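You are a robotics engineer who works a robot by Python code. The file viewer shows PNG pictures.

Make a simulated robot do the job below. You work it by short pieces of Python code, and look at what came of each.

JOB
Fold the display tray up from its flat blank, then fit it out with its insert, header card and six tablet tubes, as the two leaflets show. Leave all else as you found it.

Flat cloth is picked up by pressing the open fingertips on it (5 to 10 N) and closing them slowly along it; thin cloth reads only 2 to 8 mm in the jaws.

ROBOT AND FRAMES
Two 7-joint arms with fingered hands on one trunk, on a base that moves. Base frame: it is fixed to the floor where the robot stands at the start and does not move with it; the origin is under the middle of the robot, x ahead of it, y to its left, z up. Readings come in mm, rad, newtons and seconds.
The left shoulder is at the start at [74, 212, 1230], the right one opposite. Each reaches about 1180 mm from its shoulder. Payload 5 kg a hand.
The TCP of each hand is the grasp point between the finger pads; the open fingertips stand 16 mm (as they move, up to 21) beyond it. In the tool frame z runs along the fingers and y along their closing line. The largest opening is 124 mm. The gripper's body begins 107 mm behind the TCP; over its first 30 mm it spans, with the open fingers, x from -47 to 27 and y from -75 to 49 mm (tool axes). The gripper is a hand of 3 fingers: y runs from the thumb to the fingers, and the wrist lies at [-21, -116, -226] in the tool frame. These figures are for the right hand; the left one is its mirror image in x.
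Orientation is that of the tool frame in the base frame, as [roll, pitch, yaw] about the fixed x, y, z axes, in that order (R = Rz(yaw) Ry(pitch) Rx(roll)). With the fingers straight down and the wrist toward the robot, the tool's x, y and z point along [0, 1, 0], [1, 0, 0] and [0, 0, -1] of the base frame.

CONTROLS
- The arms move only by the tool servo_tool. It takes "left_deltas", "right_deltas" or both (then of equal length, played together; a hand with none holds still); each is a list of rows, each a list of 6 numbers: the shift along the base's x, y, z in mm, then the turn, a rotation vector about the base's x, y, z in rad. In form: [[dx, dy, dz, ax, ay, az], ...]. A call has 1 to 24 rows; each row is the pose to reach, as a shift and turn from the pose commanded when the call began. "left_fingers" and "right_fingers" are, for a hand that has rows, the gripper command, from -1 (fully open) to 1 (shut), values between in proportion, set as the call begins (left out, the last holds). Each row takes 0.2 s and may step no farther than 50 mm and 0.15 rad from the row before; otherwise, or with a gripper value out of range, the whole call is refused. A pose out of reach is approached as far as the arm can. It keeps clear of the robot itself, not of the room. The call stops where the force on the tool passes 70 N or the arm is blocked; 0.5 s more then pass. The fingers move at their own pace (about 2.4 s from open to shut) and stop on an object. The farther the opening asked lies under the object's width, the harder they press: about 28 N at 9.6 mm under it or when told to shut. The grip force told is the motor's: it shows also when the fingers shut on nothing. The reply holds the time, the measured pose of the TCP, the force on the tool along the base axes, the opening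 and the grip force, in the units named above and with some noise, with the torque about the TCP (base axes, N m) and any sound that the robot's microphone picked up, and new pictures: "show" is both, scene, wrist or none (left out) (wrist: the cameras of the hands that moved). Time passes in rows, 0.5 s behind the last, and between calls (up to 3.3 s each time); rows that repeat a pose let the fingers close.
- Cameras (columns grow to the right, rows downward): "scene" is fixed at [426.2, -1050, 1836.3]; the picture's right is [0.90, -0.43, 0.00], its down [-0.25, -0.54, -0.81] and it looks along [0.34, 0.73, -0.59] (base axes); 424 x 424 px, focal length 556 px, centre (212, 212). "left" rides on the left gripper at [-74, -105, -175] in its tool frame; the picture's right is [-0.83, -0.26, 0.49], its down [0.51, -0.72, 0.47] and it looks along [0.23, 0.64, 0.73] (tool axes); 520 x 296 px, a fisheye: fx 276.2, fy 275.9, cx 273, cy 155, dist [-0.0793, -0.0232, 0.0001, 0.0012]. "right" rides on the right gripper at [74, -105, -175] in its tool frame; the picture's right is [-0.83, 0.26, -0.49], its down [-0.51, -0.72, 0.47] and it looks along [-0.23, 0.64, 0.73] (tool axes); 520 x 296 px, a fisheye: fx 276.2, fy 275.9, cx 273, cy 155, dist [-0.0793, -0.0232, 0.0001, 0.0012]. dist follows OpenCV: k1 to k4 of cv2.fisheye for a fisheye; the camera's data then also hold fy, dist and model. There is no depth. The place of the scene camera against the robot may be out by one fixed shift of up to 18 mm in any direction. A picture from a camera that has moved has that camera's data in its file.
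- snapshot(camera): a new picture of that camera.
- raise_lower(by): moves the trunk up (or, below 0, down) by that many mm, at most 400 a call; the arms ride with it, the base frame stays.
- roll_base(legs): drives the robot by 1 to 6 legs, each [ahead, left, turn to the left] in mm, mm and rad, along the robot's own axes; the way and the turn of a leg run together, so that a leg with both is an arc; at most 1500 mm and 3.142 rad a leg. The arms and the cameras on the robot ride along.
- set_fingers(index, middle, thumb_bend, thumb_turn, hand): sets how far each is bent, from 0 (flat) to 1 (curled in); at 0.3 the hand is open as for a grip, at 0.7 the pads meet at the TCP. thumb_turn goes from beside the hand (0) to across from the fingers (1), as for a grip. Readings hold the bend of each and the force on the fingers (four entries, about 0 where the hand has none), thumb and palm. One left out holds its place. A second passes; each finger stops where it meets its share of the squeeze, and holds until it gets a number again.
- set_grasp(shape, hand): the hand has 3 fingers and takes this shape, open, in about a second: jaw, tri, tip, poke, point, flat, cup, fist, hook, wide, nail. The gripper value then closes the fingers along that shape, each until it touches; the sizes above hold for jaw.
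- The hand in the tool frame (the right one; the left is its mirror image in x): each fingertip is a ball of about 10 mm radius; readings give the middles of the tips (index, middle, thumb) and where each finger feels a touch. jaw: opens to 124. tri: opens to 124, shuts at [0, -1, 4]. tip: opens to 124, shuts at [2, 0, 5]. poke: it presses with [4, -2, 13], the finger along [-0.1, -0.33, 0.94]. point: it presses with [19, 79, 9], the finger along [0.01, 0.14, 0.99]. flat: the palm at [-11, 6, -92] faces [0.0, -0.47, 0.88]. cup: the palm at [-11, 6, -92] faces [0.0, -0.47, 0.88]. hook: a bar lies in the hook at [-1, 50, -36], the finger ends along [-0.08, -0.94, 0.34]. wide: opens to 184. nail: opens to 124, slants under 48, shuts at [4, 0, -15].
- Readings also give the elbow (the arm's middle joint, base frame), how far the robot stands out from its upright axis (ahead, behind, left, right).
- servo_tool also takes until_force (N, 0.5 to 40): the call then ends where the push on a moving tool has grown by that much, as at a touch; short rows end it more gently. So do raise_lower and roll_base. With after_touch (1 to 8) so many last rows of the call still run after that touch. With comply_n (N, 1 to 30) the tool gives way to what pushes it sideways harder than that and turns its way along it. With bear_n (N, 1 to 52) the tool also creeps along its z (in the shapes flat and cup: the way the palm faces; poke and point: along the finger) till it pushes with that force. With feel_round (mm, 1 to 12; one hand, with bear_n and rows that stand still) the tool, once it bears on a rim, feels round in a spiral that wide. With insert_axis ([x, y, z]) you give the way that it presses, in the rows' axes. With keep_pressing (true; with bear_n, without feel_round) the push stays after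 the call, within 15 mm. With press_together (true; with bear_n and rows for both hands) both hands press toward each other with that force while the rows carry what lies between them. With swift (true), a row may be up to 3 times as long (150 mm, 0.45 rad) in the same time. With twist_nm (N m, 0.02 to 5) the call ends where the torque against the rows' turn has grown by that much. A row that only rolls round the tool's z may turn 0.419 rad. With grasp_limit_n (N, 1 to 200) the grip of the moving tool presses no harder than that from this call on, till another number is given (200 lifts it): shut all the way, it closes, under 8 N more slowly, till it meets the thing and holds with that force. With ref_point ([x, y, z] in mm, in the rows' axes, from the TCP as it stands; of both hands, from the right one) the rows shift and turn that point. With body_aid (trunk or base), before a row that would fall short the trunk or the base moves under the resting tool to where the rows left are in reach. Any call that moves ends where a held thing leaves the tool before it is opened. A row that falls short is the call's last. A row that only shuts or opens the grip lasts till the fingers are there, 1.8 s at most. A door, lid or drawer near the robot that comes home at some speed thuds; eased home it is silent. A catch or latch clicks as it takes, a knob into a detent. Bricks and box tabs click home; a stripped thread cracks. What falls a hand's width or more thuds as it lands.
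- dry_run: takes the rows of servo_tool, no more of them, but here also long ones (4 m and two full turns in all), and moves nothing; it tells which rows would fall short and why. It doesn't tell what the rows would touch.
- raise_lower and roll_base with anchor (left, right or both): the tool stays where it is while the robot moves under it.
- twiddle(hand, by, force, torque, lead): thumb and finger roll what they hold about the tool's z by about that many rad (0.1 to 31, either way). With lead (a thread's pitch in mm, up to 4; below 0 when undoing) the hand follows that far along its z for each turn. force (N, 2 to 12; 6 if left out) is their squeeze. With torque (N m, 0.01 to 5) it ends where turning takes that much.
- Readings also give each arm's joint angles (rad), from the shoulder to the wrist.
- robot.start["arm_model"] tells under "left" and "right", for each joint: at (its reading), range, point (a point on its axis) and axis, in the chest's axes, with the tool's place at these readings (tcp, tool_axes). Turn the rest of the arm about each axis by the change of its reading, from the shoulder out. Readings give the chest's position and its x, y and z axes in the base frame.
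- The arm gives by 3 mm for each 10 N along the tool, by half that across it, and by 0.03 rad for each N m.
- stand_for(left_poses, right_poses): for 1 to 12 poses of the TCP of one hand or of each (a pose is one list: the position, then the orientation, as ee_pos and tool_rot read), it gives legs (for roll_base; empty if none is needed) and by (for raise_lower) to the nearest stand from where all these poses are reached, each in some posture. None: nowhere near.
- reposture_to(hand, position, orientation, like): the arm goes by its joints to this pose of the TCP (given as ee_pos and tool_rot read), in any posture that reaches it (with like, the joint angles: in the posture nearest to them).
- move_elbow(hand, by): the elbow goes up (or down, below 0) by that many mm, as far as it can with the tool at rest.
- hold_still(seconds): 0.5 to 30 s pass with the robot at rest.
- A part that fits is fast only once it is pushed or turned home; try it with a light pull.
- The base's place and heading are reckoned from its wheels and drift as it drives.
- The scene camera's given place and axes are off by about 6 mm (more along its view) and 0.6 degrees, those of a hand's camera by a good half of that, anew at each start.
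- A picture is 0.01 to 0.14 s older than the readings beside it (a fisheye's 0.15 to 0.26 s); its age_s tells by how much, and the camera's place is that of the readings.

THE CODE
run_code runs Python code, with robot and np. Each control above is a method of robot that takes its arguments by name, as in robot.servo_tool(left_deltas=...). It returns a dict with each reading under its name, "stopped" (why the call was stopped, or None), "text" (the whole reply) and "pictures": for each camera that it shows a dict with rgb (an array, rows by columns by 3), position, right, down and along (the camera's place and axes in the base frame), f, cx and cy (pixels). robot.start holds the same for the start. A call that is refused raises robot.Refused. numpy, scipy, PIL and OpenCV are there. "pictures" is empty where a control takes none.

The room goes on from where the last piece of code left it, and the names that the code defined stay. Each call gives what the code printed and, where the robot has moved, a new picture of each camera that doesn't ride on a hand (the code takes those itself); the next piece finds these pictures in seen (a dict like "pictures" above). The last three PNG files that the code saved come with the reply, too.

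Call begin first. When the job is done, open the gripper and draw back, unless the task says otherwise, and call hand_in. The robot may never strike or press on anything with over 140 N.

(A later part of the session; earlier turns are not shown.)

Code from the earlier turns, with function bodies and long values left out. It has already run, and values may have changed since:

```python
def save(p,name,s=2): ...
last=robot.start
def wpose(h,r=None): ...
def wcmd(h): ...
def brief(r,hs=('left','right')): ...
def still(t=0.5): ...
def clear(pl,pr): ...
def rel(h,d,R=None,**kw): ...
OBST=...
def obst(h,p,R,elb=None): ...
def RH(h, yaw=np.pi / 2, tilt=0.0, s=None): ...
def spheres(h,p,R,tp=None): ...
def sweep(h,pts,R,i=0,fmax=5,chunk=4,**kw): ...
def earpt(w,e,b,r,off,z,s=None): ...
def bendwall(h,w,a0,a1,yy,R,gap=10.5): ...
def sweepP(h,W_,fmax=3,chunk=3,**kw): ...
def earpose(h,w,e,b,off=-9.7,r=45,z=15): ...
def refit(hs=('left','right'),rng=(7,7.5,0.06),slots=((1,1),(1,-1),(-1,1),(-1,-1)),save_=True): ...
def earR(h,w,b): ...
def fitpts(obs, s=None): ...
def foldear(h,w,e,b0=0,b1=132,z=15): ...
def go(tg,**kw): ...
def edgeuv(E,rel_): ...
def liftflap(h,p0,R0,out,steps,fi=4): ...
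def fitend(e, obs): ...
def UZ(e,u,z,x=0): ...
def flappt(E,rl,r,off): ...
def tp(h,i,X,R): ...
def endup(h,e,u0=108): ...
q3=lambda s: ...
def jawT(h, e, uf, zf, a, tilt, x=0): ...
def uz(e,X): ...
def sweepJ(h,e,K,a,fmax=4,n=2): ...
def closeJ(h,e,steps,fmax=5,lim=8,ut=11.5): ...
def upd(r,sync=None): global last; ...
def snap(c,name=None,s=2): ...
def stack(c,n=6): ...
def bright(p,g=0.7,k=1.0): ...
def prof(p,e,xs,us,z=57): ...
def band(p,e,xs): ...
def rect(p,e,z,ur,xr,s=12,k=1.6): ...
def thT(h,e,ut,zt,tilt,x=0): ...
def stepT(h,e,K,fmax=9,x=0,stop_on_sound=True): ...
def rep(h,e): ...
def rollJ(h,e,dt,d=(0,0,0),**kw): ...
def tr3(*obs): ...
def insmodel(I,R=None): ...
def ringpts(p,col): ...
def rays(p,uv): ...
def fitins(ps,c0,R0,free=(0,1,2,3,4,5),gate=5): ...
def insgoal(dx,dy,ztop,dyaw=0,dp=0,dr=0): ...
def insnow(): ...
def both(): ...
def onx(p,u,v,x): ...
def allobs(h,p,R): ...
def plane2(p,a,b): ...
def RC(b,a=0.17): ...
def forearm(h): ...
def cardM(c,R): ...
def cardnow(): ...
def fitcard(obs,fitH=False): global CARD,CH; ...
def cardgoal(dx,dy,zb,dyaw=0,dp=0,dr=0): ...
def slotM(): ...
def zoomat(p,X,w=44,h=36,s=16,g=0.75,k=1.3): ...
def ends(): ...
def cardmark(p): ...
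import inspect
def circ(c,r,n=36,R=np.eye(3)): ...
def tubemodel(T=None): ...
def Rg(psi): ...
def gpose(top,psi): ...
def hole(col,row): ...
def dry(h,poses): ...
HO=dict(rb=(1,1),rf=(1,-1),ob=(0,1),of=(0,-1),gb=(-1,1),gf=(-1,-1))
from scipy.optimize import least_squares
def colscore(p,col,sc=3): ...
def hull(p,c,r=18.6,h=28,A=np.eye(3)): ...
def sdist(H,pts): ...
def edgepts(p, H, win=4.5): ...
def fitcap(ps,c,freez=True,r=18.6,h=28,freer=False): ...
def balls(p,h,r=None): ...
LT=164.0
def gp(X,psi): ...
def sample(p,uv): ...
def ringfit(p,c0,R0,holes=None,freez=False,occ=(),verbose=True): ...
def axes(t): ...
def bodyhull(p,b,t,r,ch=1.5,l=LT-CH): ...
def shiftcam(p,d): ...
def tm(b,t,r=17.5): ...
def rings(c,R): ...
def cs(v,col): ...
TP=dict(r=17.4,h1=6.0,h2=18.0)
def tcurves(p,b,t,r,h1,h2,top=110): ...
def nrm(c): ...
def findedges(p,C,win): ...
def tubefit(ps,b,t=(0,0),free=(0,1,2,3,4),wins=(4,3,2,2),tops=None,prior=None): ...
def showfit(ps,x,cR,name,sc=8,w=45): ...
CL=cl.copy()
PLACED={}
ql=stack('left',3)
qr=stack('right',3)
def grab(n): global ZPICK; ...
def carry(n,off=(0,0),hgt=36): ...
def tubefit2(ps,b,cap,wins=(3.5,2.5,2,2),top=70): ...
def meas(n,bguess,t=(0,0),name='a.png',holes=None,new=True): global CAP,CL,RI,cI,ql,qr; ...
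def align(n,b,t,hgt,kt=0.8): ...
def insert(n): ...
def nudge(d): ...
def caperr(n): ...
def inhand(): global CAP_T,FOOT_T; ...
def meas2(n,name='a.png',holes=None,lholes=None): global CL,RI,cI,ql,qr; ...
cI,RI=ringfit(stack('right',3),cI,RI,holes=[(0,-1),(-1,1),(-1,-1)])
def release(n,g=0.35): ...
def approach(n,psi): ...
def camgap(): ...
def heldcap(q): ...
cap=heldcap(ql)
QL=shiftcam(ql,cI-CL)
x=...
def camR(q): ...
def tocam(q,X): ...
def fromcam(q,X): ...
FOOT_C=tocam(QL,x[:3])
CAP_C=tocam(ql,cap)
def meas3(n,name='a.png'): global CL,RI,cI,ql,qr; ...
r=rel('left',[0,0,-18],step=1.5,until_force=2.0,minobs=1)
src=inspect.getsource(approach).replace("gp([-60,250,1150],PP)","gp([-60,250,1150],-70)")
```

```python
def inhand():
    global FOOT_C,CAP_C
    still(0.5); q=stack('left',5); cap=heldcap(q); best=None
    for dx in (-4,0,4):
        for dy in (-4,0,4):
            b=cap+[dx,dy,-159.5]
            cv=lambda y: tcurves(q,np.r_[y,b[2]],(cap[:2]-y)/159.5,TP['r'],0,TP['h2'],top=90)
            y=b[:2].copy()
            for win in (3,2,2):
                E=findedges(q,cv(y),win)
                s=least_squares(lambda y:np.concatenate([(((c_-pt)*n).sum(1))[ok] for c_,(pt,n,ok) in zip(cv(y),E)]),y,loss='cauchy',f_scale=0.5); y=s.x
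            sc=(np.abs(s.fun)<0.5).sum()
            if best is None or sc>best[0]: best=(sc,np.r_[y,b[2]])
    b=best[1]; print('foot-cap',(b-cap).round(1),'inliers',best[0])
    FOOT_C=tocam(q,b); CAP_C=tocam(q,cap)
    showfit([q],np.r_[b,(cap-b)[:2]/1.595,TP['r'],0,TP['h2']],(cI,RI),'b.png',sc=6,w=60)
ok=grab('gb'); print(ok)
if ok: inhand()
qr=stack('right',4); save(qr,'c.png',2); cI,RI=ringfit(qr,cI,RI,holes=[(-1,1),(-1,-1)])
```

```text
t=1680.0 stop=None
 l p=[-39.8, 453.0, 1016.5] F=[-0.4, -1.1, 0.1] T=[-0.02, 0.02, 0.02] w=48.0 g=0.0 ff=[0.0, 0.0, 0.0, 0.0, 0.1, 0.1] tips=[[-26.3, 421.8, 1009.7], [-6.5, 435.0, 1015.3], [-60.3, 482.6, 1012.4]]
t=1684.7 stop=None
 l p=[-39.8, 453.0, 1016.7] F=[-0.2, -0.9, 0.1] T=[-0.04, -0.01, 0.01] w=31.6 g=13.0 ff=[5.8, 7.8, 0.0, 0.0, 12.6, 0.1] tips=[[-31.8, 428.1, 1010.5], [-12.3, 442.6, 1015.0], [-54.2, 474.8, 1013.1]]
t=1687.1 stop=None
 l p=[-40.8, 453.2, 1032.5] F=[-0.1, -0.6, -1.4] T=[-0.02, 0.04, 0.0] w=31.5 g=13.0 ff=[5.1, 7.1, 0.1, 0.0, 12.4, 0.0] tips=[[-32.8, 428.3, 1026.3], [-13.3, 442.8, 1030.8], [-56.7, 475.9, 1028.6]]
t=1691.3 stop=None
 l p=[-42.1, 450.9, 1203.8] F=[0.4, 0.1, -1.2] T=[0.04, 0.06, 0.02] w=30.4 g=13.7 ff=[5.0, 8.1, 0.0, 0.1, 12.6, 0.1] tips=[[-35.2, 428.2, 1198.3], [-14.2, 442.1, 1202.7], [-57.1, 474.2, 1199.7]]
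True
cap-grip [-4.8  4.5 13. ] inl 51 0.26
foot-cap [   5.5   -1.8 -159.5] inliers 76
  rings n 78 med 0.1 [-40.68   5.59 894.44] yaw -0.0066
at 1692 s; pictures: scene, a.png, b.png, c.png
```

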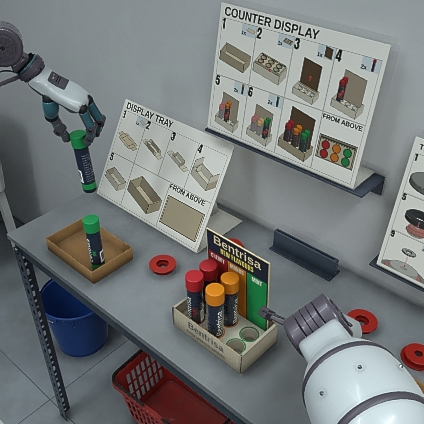

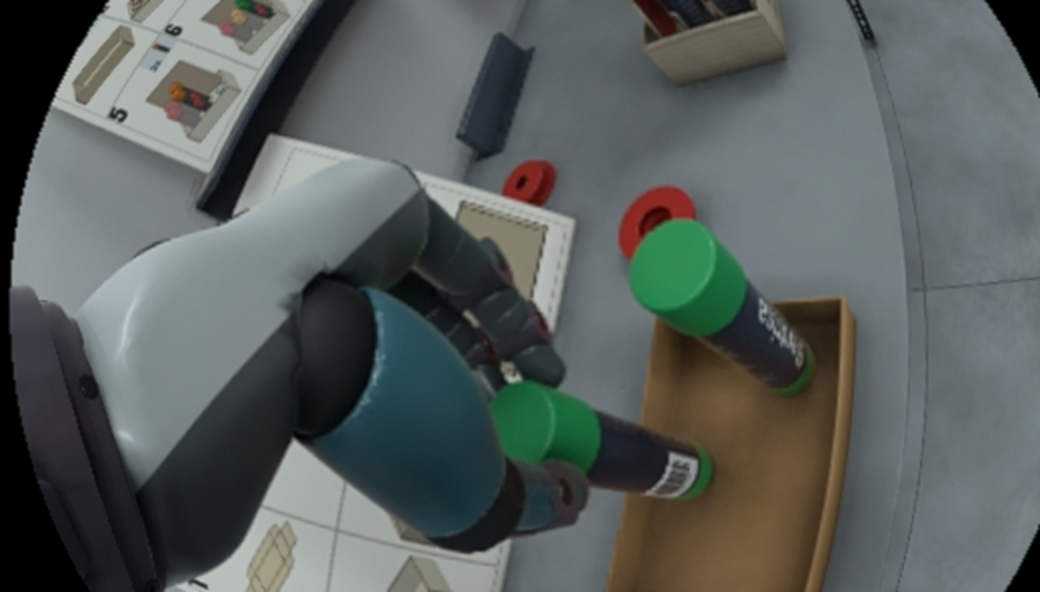

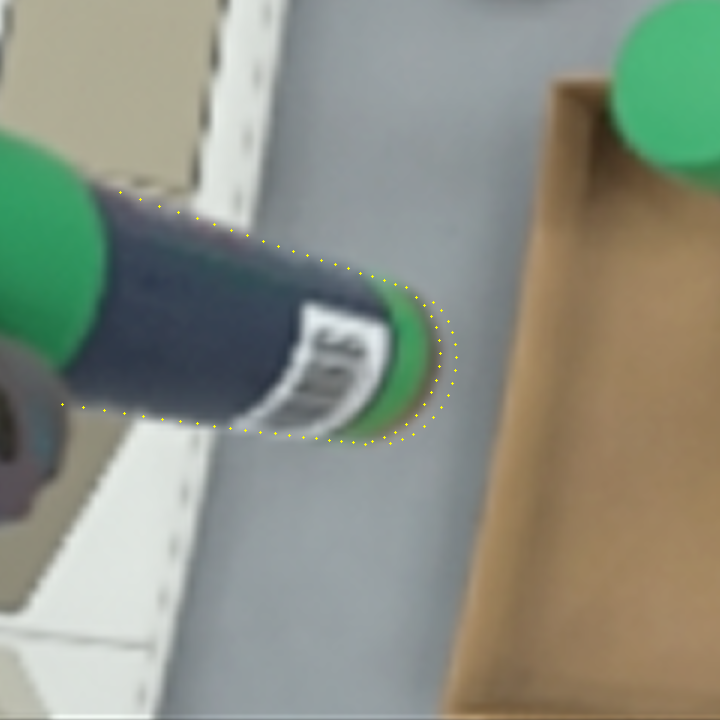

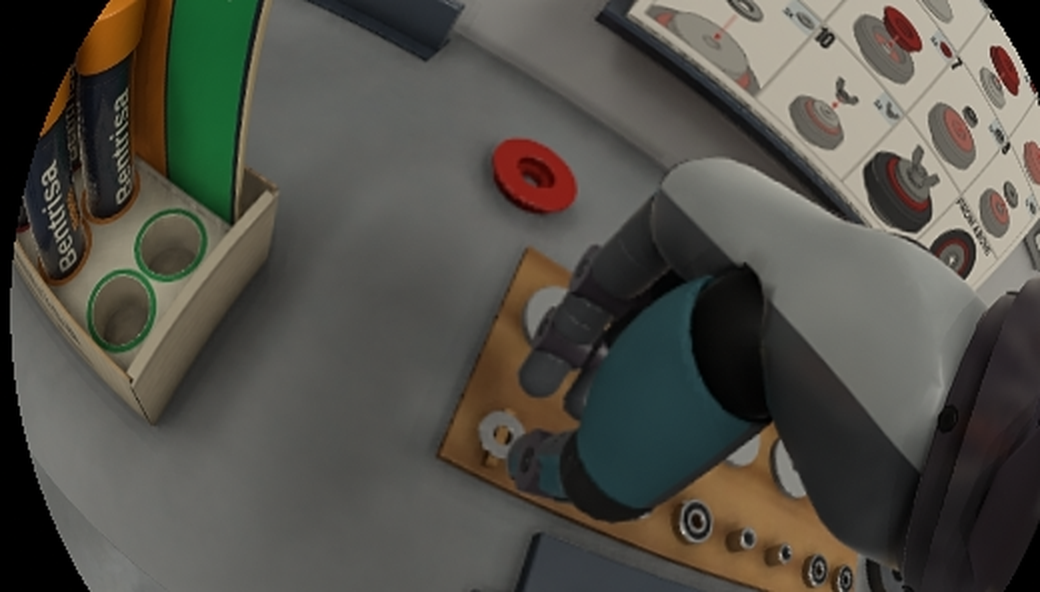

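```python
h=hole(-1,1)
go({'left':gp([-70,250,1203],-70)},step=16,rstep=0.07,quiet=True)
go({'left':gp([h[0]-12,h[1]-5,1198],-95)},step=16,rstep=0.07,quiet=True)
r=go({'left':gp([h[0]-12,h[1]-4,1150],-113)},step=5,rstep=0.05,until_force=2,quiet=True); print(camgap(),r['stopped'])
if not r['stopped']: r=go({'left':gp([h[0]-8,h[1]-1,h[2]+38+LT-9.5-6],-113)},step=5,until_force=1.5,minobs=3)
print(camgap(),clear(wcmd('left'),wcmd('right')))
b,t,e=meas3('gb'); save(qr,'c.png',2); save(ql,'b.png',2)
```

```text
(84, 69) None
t=1706.8 stop=None
 l p=[-30.5, -53.1, 1083.0] F=[1.0, 0.1, -0.6] T=[0.01, -0.0, -0.01] w=29.7 g=12.8 ff=[4.9, 8.9, 0.0, 0.0, 12.5, 0.0] tips=[[-46.5, -72.0, 1075.9], [-23.3, -81.5, 1082.1], [-18.4, -29.1, 1079.6]]
(81, 72) (np.float64(58.97265521950659), 'mid0', 'cam')
  rings n 55 med 0.07 [-40.49   5.71 894.44] yaw -0.006
  rings n 17 med 0.05 [-38.56   9.28 893.  ] yaw -0.0059
  need left [  9.7   5.7 -40.5] zf 933.4
  tube [-24.09 -60.63 934.23] n 235 med 0.47
  need [  5.8   6.4 -39.9] tilt [-0.032  0.045]
at 1707 s; pictures: scene, a.png, c.png, b.png
```

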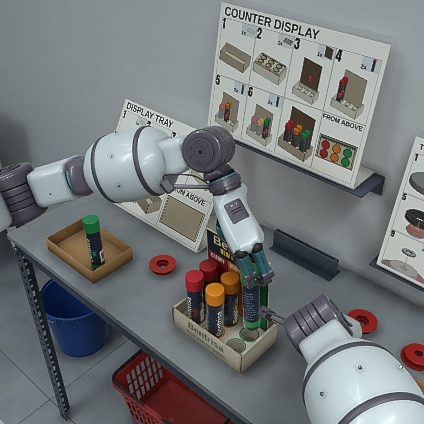

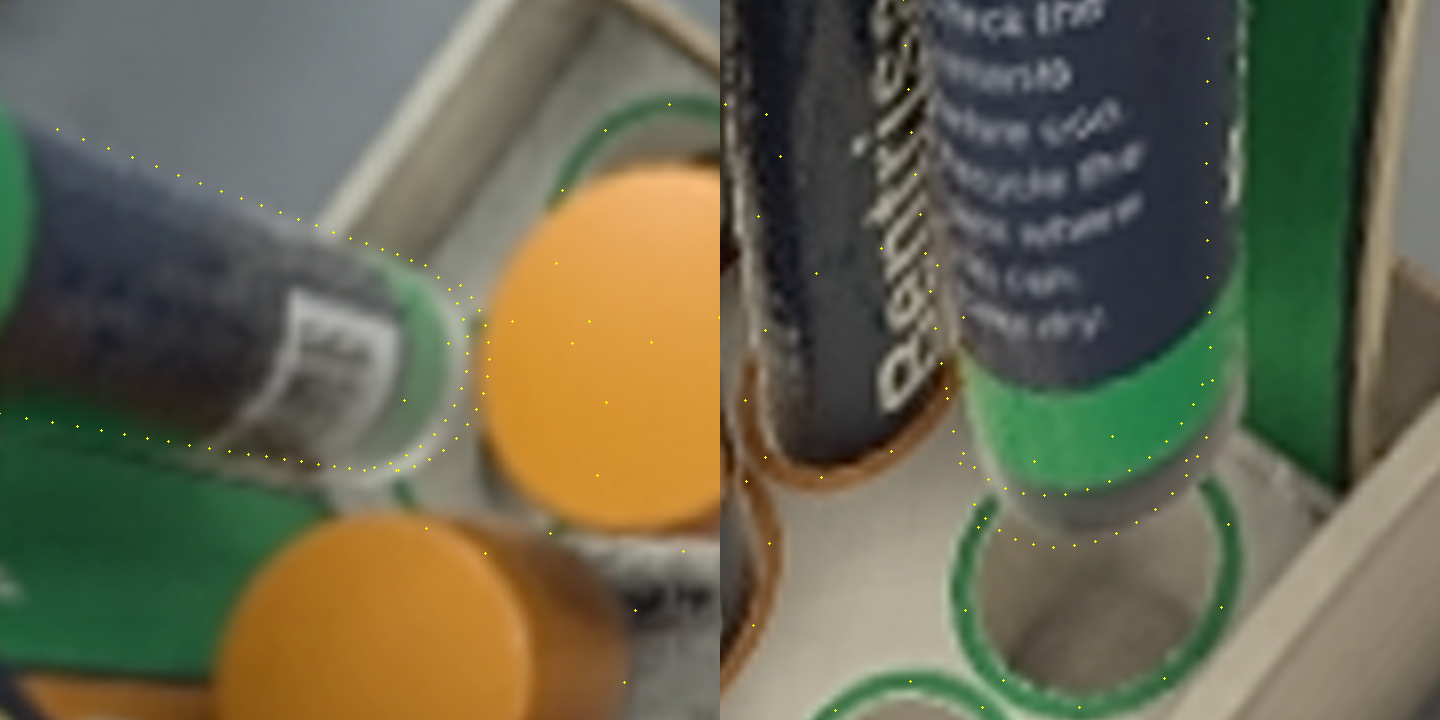

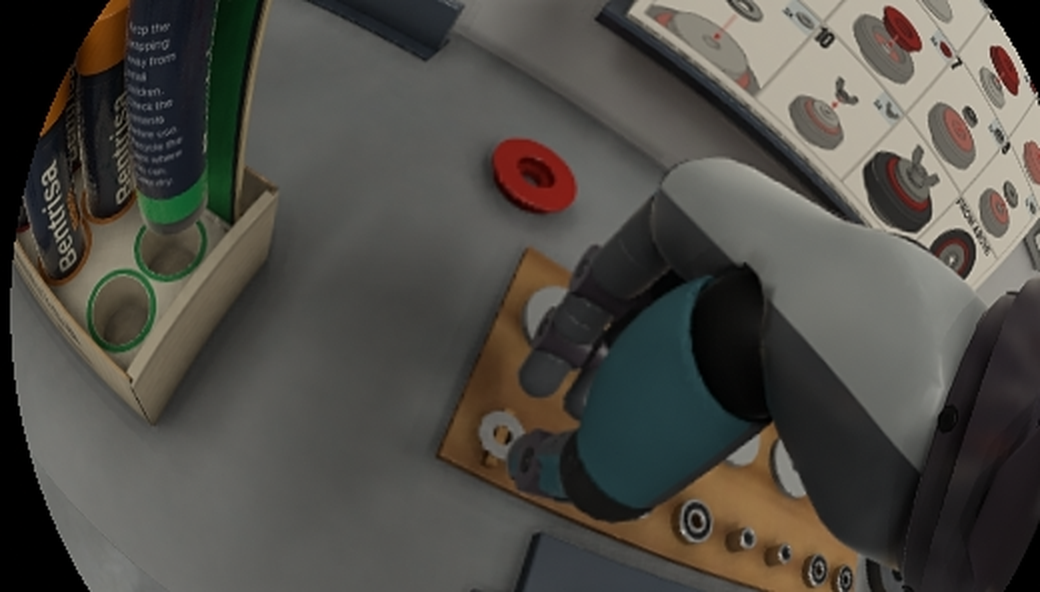

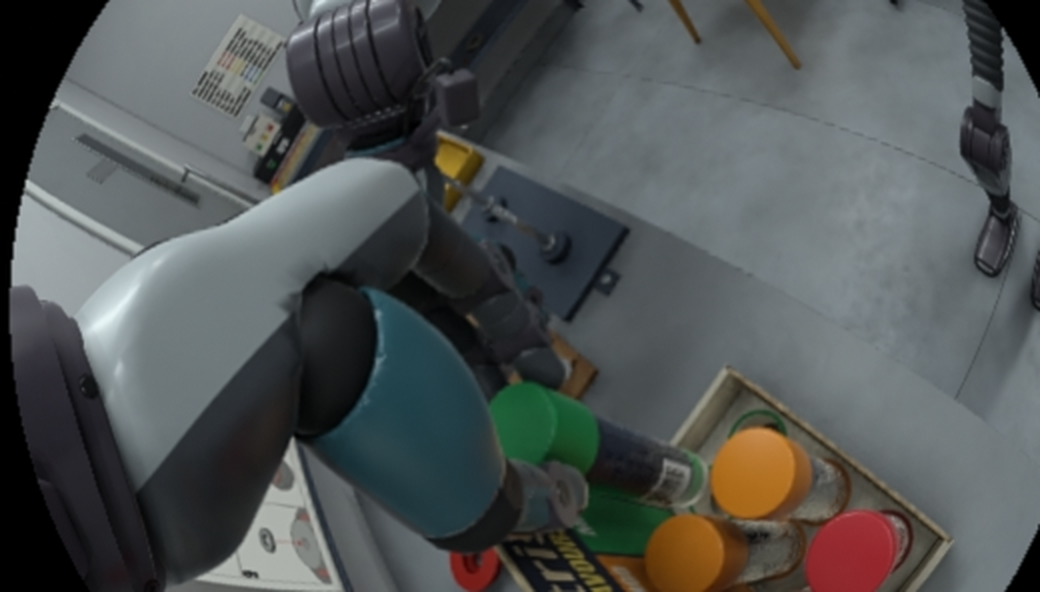

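```python
import io, contextlib
def refit(n,b,name='a.png',spread=3):
    global FOOT_C,CAP_C
    cap=heldcap(ql); QL=shiftcam(ql,cI-CL); cp=cap+cI-CL; best=None; zf=wpose('left')[0][2]-ZPICK+867.3
    for dx in (-spread,0,spread,2*spread):
        for dy in (-spread,0,spread):
            with contextlib.redirect_stdout(io.StringIO()): x=tubefit2([QL,qr],[b[0]+dx,b[1]+dy,zf],cp,wins=(2.25,1.75,1.5))
            sc=0
            for p in (QL,qr):
                C=tcurves(p,x[:3],x[3:5]/100,*x[5:],top=70)
                for k,(c,(pt,nn,ok)) in enumerate(zip(C,findedges(p,C,1.75))): sc+=(ok&(np.abs(((c-pt)*nn).sum(1))<0.7)).sum()*(1 if k<2 else 2)
            sc-=8*abs(x[2]-zf)
            if best is None or sc>best[0]: best=(sc,x)
    x=best[1]; h=hole(*HO[n]); FOOT_C=tocam(QL,x[:3]); CAP_C=tocam(ql,cap); showfit([QL,qr],x,(cI,RI),name)
    print('score',round(best[0]),'need',(h-x[:3]).round(1),'zf',round(zf-x[2],1),'tilt',(x[3:5]/100).round(3)); return x[:3],x[3:5]/100,h-x[:3]
b,t,e=refit('gb',b); print(last['left_fingertips'],last['left_touch'])
```

```text
cap-grip [ 0.7  4.8 12.9] inl 50 0.29
score 239 need [  3.2   8.1 -40.1] zf -1.0 tilt [-0.044  0.048]
[[-8.4, 24.2, 4.5], [15.4, 24.0, 3.3], [0.0, -26.0, 3.7]] [[-4.5, 17.8, 5.1], [13.0, 18.2, 4.0], [1.1, -19.3, 3.7]]
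at 1707 s; pictures: a.png
```

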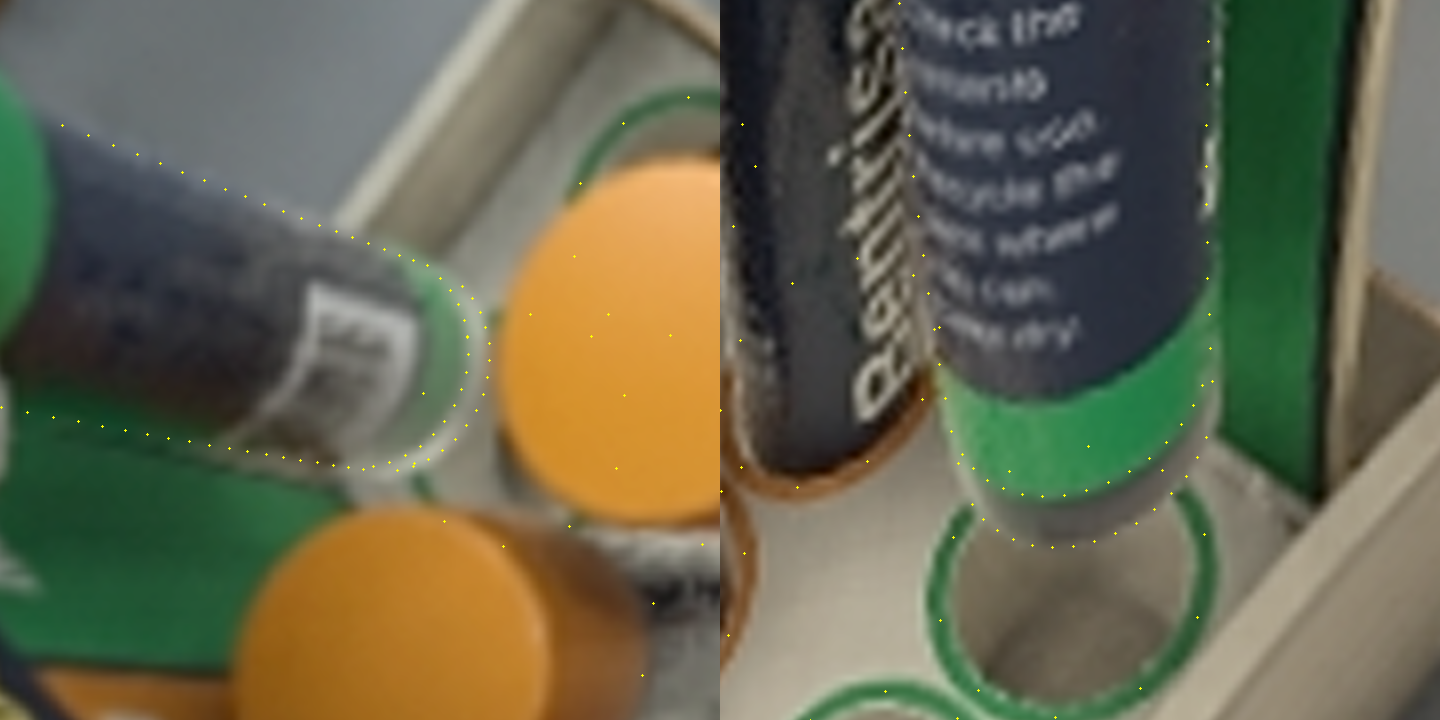

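```python
b,t=align('gb',b+[0.5,1.0,0],t,16,kt=0.75)
b,t,e=meas3('gb'); b,t,e=refit('gb',b,spread=2); brief(last,['left'])
print(obst('left',wcmd('left')[0]-[0,0,42],wcmd('left')[1]),clear((wcmd('left')[0]-[0,0,42],wcmd('left')[1]),wcmd('right')))
save(ql,'b.png',2)
```

```text
rings n 49 med 0.06 [-40.39   5.72 894.44] yaw -0.0094
no left rings
  need left [ -0.6   1.6 -16.7] zf 909.8
  tube [-17.89 -58.06 909.86] n 273 med 0.52
  need [ -0.5   3.8 -15.5] tilt [-0.012  0.019]
cap-grip [ 3.2  3.7 13. ] inl 48 0.26
score 194 need [ -0.5   3.8 -15.5] zf 0.0 tilt [-0.012  0.021]
t=1709.9 stop=None
 l p=[-24.5, -52.3, 1059.2] F=[0.2, -0.5, -2.1] T=[-0.0, -0.03, -0.01] w=29.8 g=13.0 ff=[5.9, 8.5, 0.0, 0.1, 12.1, 0.1] tips=[[-40.9, -71.5, 1052.8], [-19.6, -80.6, 1058.1], [-13.7, -28.6, 1056.1]]
(5.94903371362075, 'th', 'header') (np.float64(60.05158167930888), 'mcp1', 'cam')
at 1710 s; pictures: scene, a.png, b.png
```

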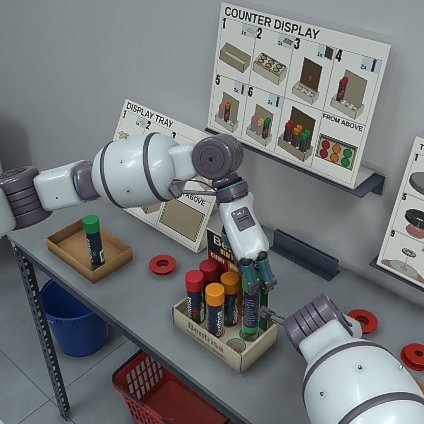

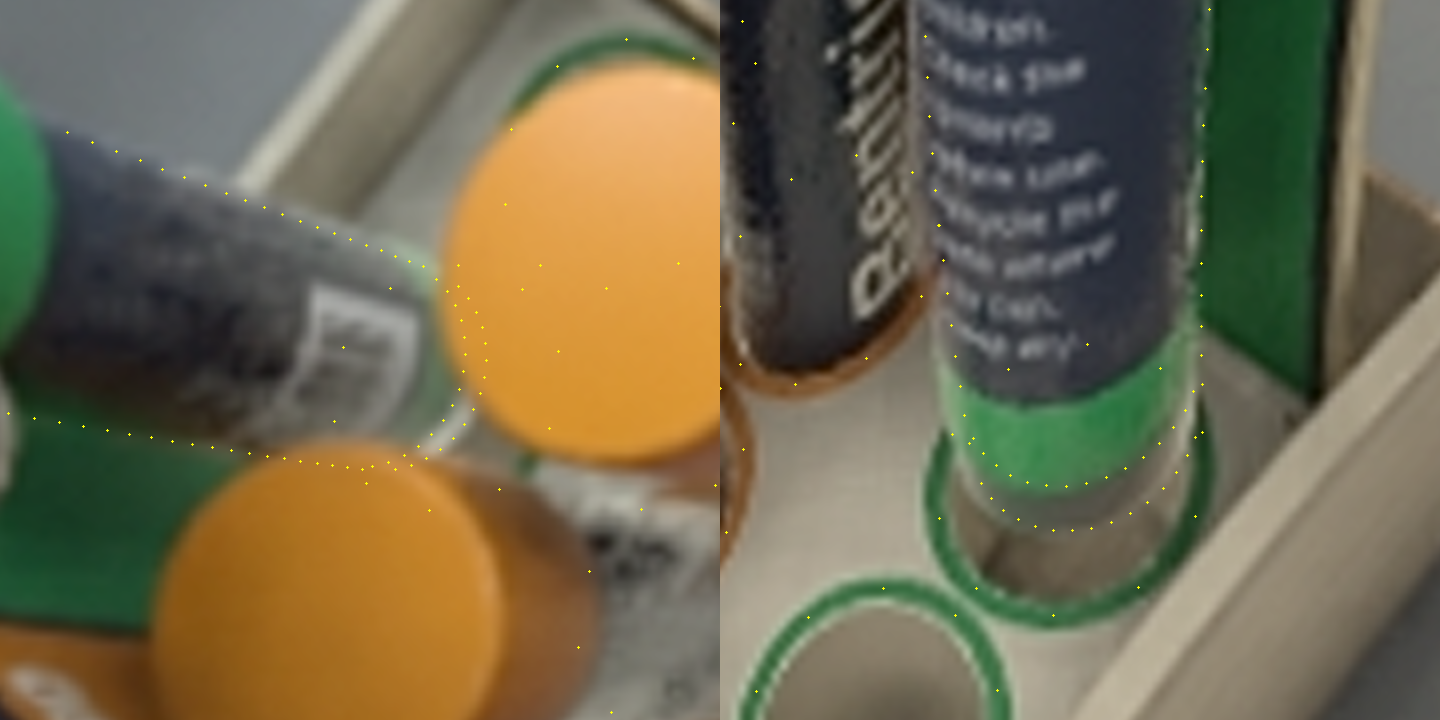

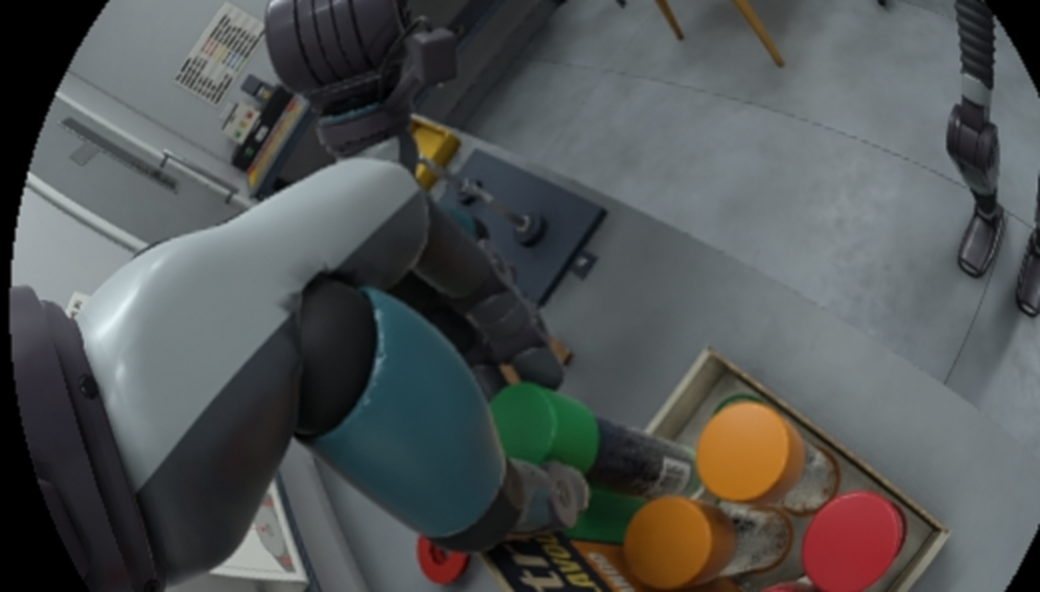

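```python
rel('left',[0.6,2.6,-5],step=1.5,until_force=1.5,quiet=True,minobs=1)
b,t,e=meas3('gb'); b,t,e=refit('gb',b,spread=1.5); brief(last,['left'])
```

```text
rings n 39 med 0.04 [-40.36   5.67 894.44] yaw -0.0086
no left rings
  need left [-0.1  0.8 -9.5] zf 904.4
  tube [-17.77 -54.79 904.66] n 226 med 0.4
  need [ -0.6   0.5 -10.3] tilt [-0.015  0.02 ]
cap-grip [-0.6  3.5 13. ] inl 49 0.27
score 185 need [ -0.6   0.6 -10.4] zf -0.3 tilt [-0.016  0.024]
t=1711.6 stop=None
 l p=[-21.2, -48.6, 1053.8] F=[0.2, 0.0, -1.6] T=[0.02, 0.02, -0.02] w=29.8 g=13.1 ff=[5.8, 8.5, 0.1, 0.0, 12.0, 0.0] tips=[[-37.6, -67.7, 1047.4], [-16.2, -76.8, 1052.7], [-8.2, -24.3, 1050.7]]
at 1712 s; pictures: scene, a.png
```

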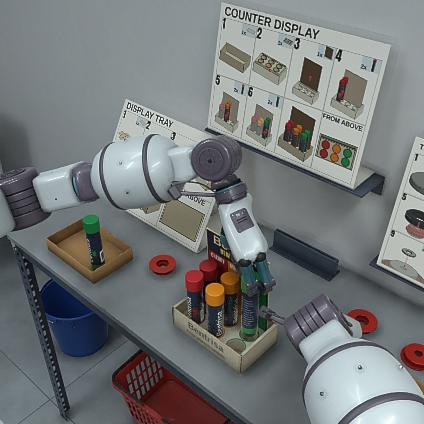

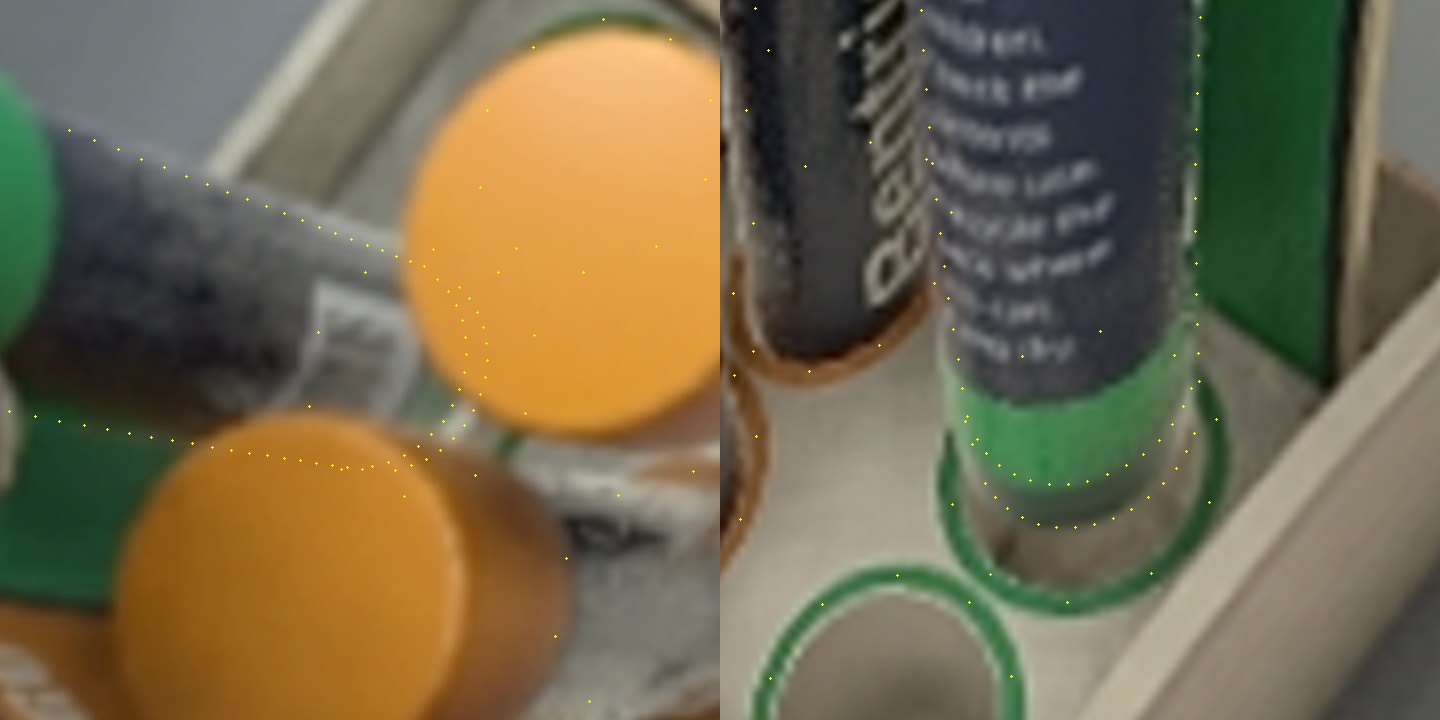

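```python
r=rel('left',[0,0,-18],step=1.5,until_force=2.0,minobs=1)
if not r['stopped']: sh=insert('gb')
save(stack('left',3),'a.png',2)
print(ringfit(stack('right',3),cI,RI,holes=[(-1,-1)])[0])
```

```text
t=1714.3 stop=None
 l p=[-23.3, -48.7, 1037.1] F=[-0.1, 0.1, -2.1] T=[0.03, -0.01, 0.02] w=29.7 g=13.1 ff=[5.2, 8.5, 0.1, 0.1, 12.2, 0.0] tips=[[-39.2, -68.3, 1030.4], [-18.3, -77.0, 1036.0], [-13.0, -24.5, 1033.3]]
  [msg] 1718.1 stopped in row 16 (left hand): the force on the tool changed by as much as was asked; the commanded pose now lies on the row's line, as far along as the tool got
  >> stopped in row 16 (left hand): the force on the tool changed by as much as was asked; the commanded pose now lies on the row's line, as far along as the tool got
t=1719.1 stop=None
 l p=[-23.1, -48.4, 1015.2] F=[-0.1, 0.2, -0.3] T=[0.03, -0.01, -0.01] w=29.7 g=13.0 ff=[5.2, 9.0, 0.0, 0.0, 12.6, 0.0] tips=[[-39.0, -67.9, 1008.5], [-18.1, -76.6, 1014.1], [-12.7, -24.2, 1011.4]]
depth short by -0.1
  rings n 39 med 0.05 [-40.27   5.73 894.44] yaw -0.0075
[-40.27105794   5.72891025 894.44239937]
at 1719 s; pictures: scene, c.png, a.png
```

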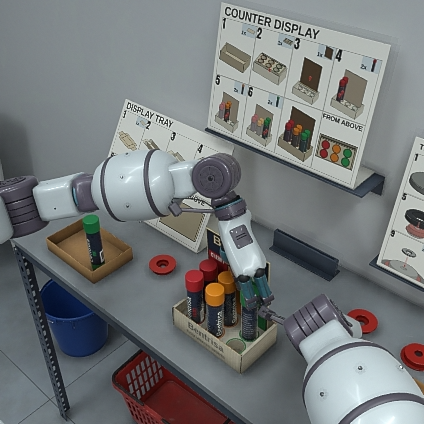

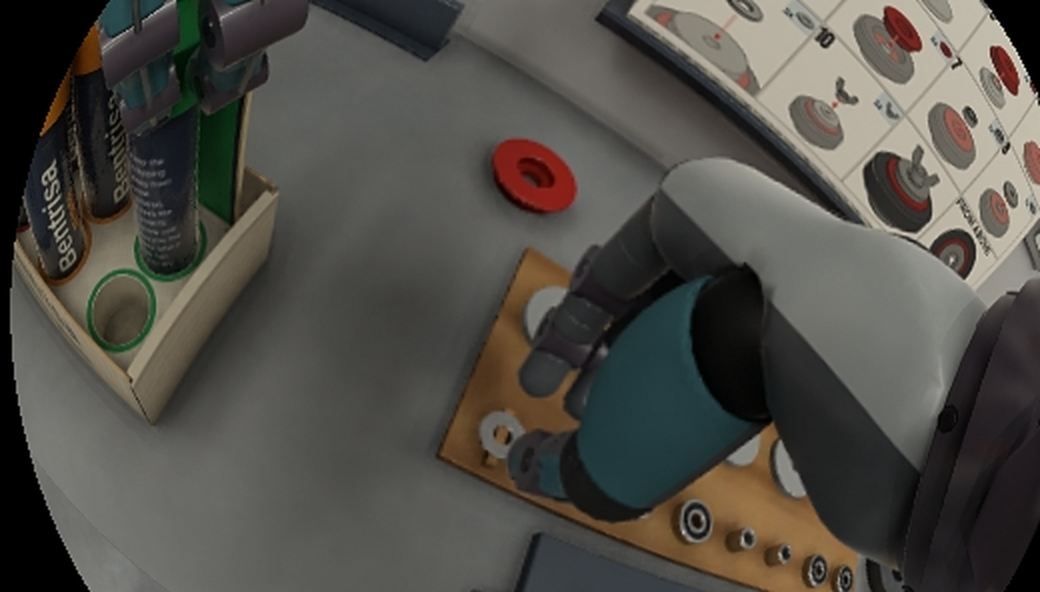

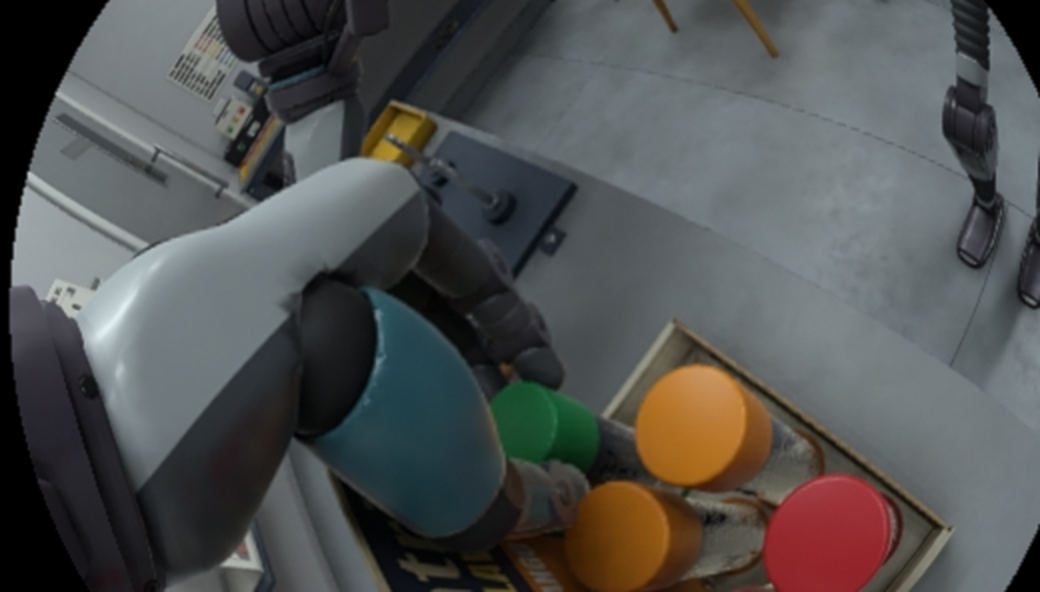

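```python
if release('gb'):
    approach('gf',-55); print(camgap())
```

```text
t=1721.8 stop=None
 l p=[-23.1, -48.5, 1015.2] F=[-0.6, 0.4, -0.5] T=[-0.03, -0.02, -0.02] w=39.6 g=0.1 ff=[0.1, 0.0, 0.1, 0.1, 0.1, 0.0] tips=[[-41.6, -71.8, 1008.1], [-19.1, -82.0, 1012.2], [-9.3, -18.8, 1011.6]]
cap [ -90.24  387.69 1026.5 ] 0.26 grip [ -89.5  388.8 1052.3] err [-0.7 -1.1  0. ] tool [-1.2  0.5 -0.3]
t=1736.2 stop=None
 l p=[-93.7, 387.1, 1056.4] F=[0.3, -1.3, 0.0] T=[-0.02, -0.01, 0.0] w=46.2 g=0.1 ff=[0.0, 0.0, 0.0, 0.0, 0.0, 0.0] tips=[[-80.2, 355.2, 1049.9], [-61.7, 367.4, 1054.8], [-112.9, 416.5, 1052.8]]
left [1.538, 1.393, -0.972, 2.039, 1.59, -1.037, -0.424] [-558.  689. 1220.] (228.8904901502413, 'tip1', 'tent1')
(33, 103)
at 1736 s; pictures: scene, b.png, c.png, a.png
```

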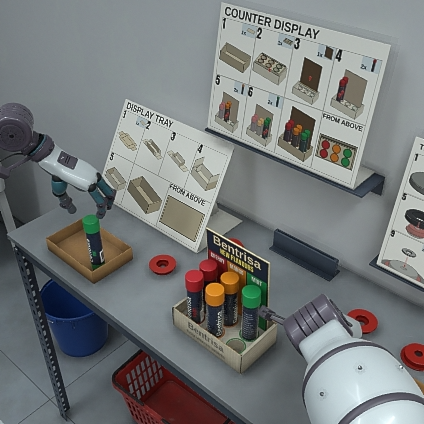

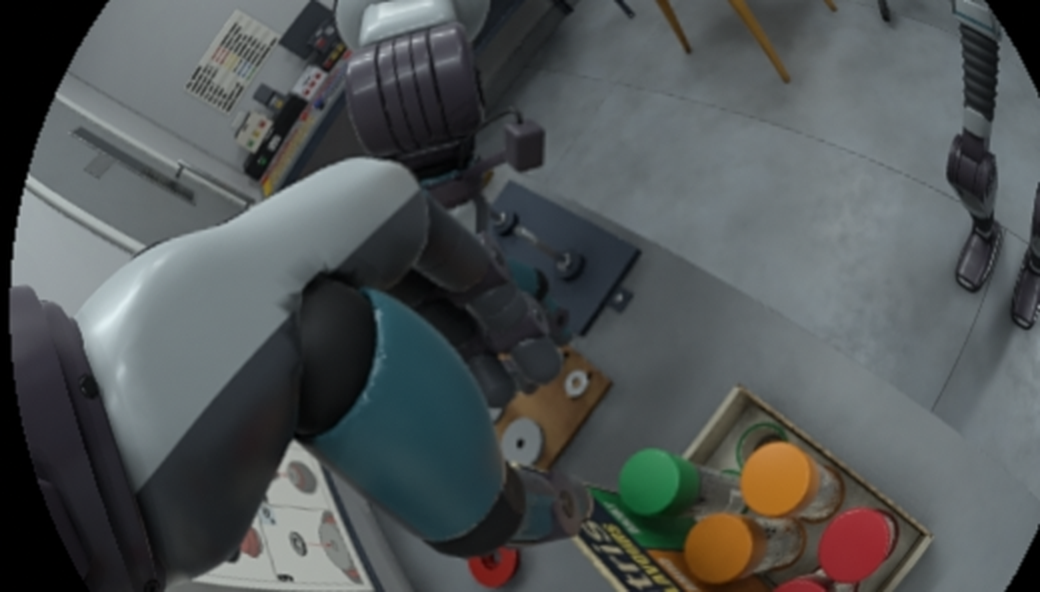

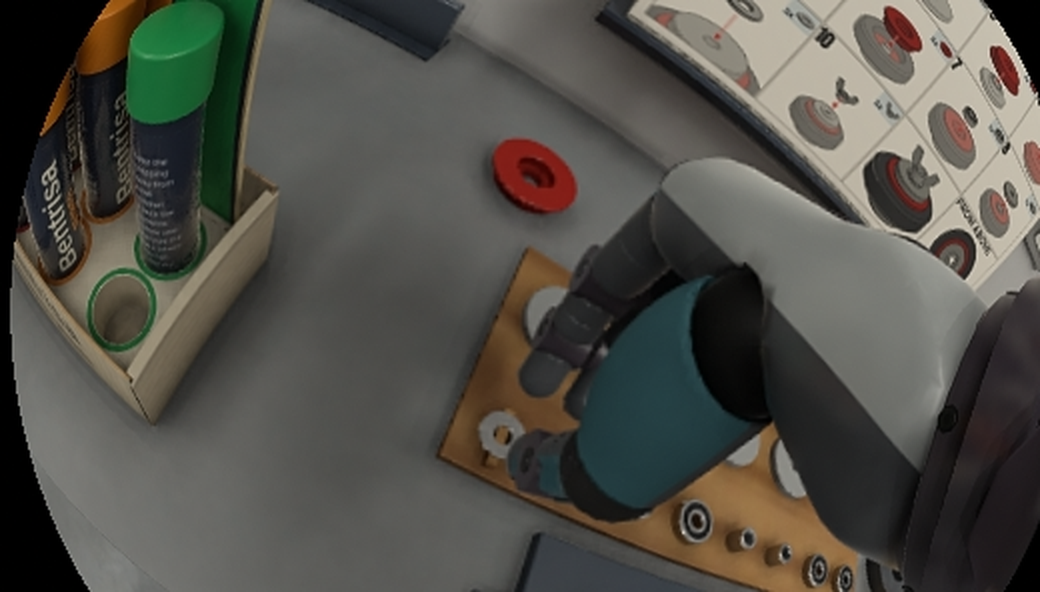

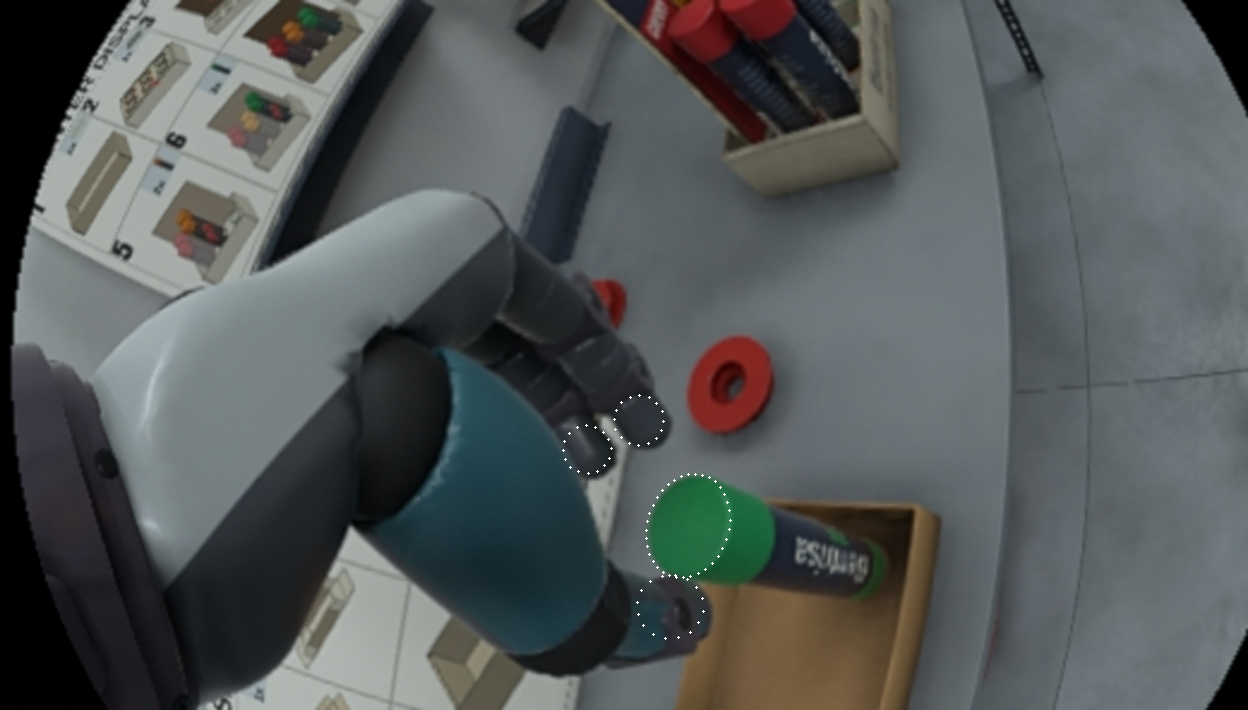

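```python
ok=grab('gf'); print(ok)
if ok:
    inhand()
    h=hole(-1,-1); e_=gp([h[0]-7,h[1]-1,1018],-115)
    for z in (1198,1150,1100,1060,1018): print(z,clear((np.r_[e_[0][:2],z],e_[1]),wcmd('right')))
    print(obst('right',*wcmd('right')))
```

```text
t=1739.1 stop=None
 l p=[-92.4, 386.4, 1017.4] F=[-0.7, -0.6, -0.3] T=[0.02, -0.01, 0.04] w=46.2 g=0.1 ff=[0.1, 0.0, 0.0, 0.1, 0.1, 0.0] tips=[[-78.8, 354.4, 1010.9], [-60.3, 366.7, 1015.8], [-111.6, 415.8, 1013.8]]
t=1743.2 stop=None
 l p=[-92.3, 386.5, 1017.4] F=[0.3, -0.4, -0.4] T=[0.0, -0.02, 0.03] w=31.1 g=13.5 ff=[6.0, 3.9, 0.0, 0.0, 11.0, 0.1] tips=[[-82.8, 360.6, 1010.2], [-62.8, 372.9, 1016.2], [-105.5, 406.0, 1013.8]]
t=1745.5 stop=None
 l p=[-93.3, 387.4, 1032.3] F=[0.2, 0.5, -0.6] T=[-0.0, 0.04, -0.03] w=32.3 g=13.3 ff=[7.6, 4.8, 0.0, 0.0, 11.9, 0.0] tips=[[-84.2, 362.4, 1026.2], [-65.0, 373.8, 1030.5], [-106.2, 409.1, 1030.3]]
False
at 1746 s; pictures: scene, a.png
```

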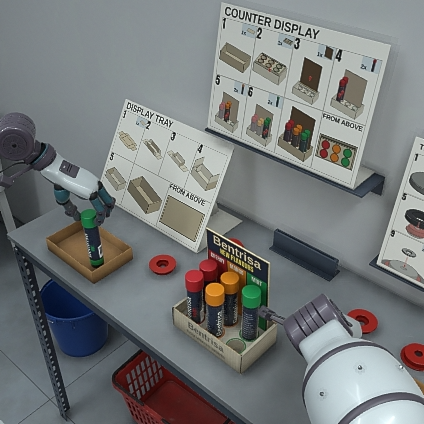

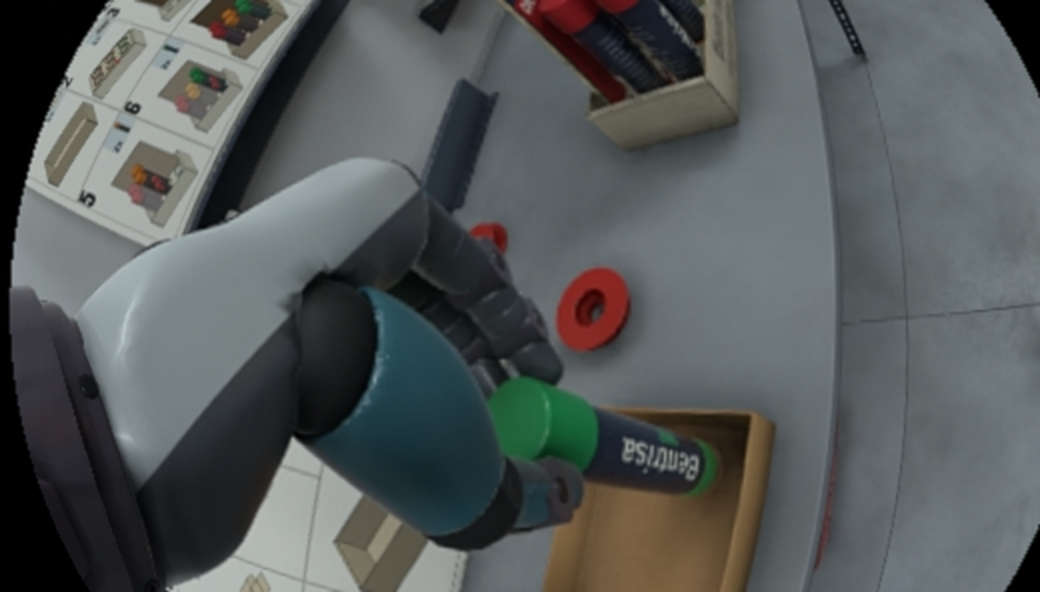

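```python
r=still(2.0); print(r['left_mean force'])
if r['left_mean force'][2]<-0.9:
    OBST.pop('tubes',None)
    rel('left',[0,0,50],step=8,quiet=True); rel('left',[0,0,120],step=12)
    inhand()
    h=hole(-1,-1); e_=gp([h[0]-7,h[1]-1,1018],-115)
    for z in (1198,1150,1100,1060,1018): print(z,clear((np.r_[e_[0][:2],z],e_[1]),wcmd('right')))
    print(obst('right',*wcmd('right')))
```

```text
[-0.09, 0.02, -1.29]
t=1751.7 stop=None
 l p=[-94.5, 386.4, 1202.7] F=[0.9, -0.1, -1.8] T=[0.01, 0.01, 0.01] w=32.9 g=13.2 ff=[6.9, 5.0, 0.0, 0.1, 12.0, 0.1] tips=[[-86.9, 360.3, 1197.2], [-66.1, 372.8, 1200.9], [-108.7, 407.0, 1200.2]]
cap-grip [-0.4  1.5 12.2] inl 58 0.18
foot-cap [   2.2   -2.3 -159.5] inliers 103
1198 (np.float64(84.64651657742438), 'tip1', 'cam')
1150 (np.float64(63.97397675373716), 'tip1', 'cam')
1100 (np.float64(42.086943199991424), 'mid1', 'cam')
1060 (np.float64(40.57431215636261), 'mid1', 'cam')
1018 (np.float64(39.292344646842665), 'mcp2', 'cam')
(90.43220179290279, 'th', 'jig')
at 1752 s; pictures: scene, b.png
```

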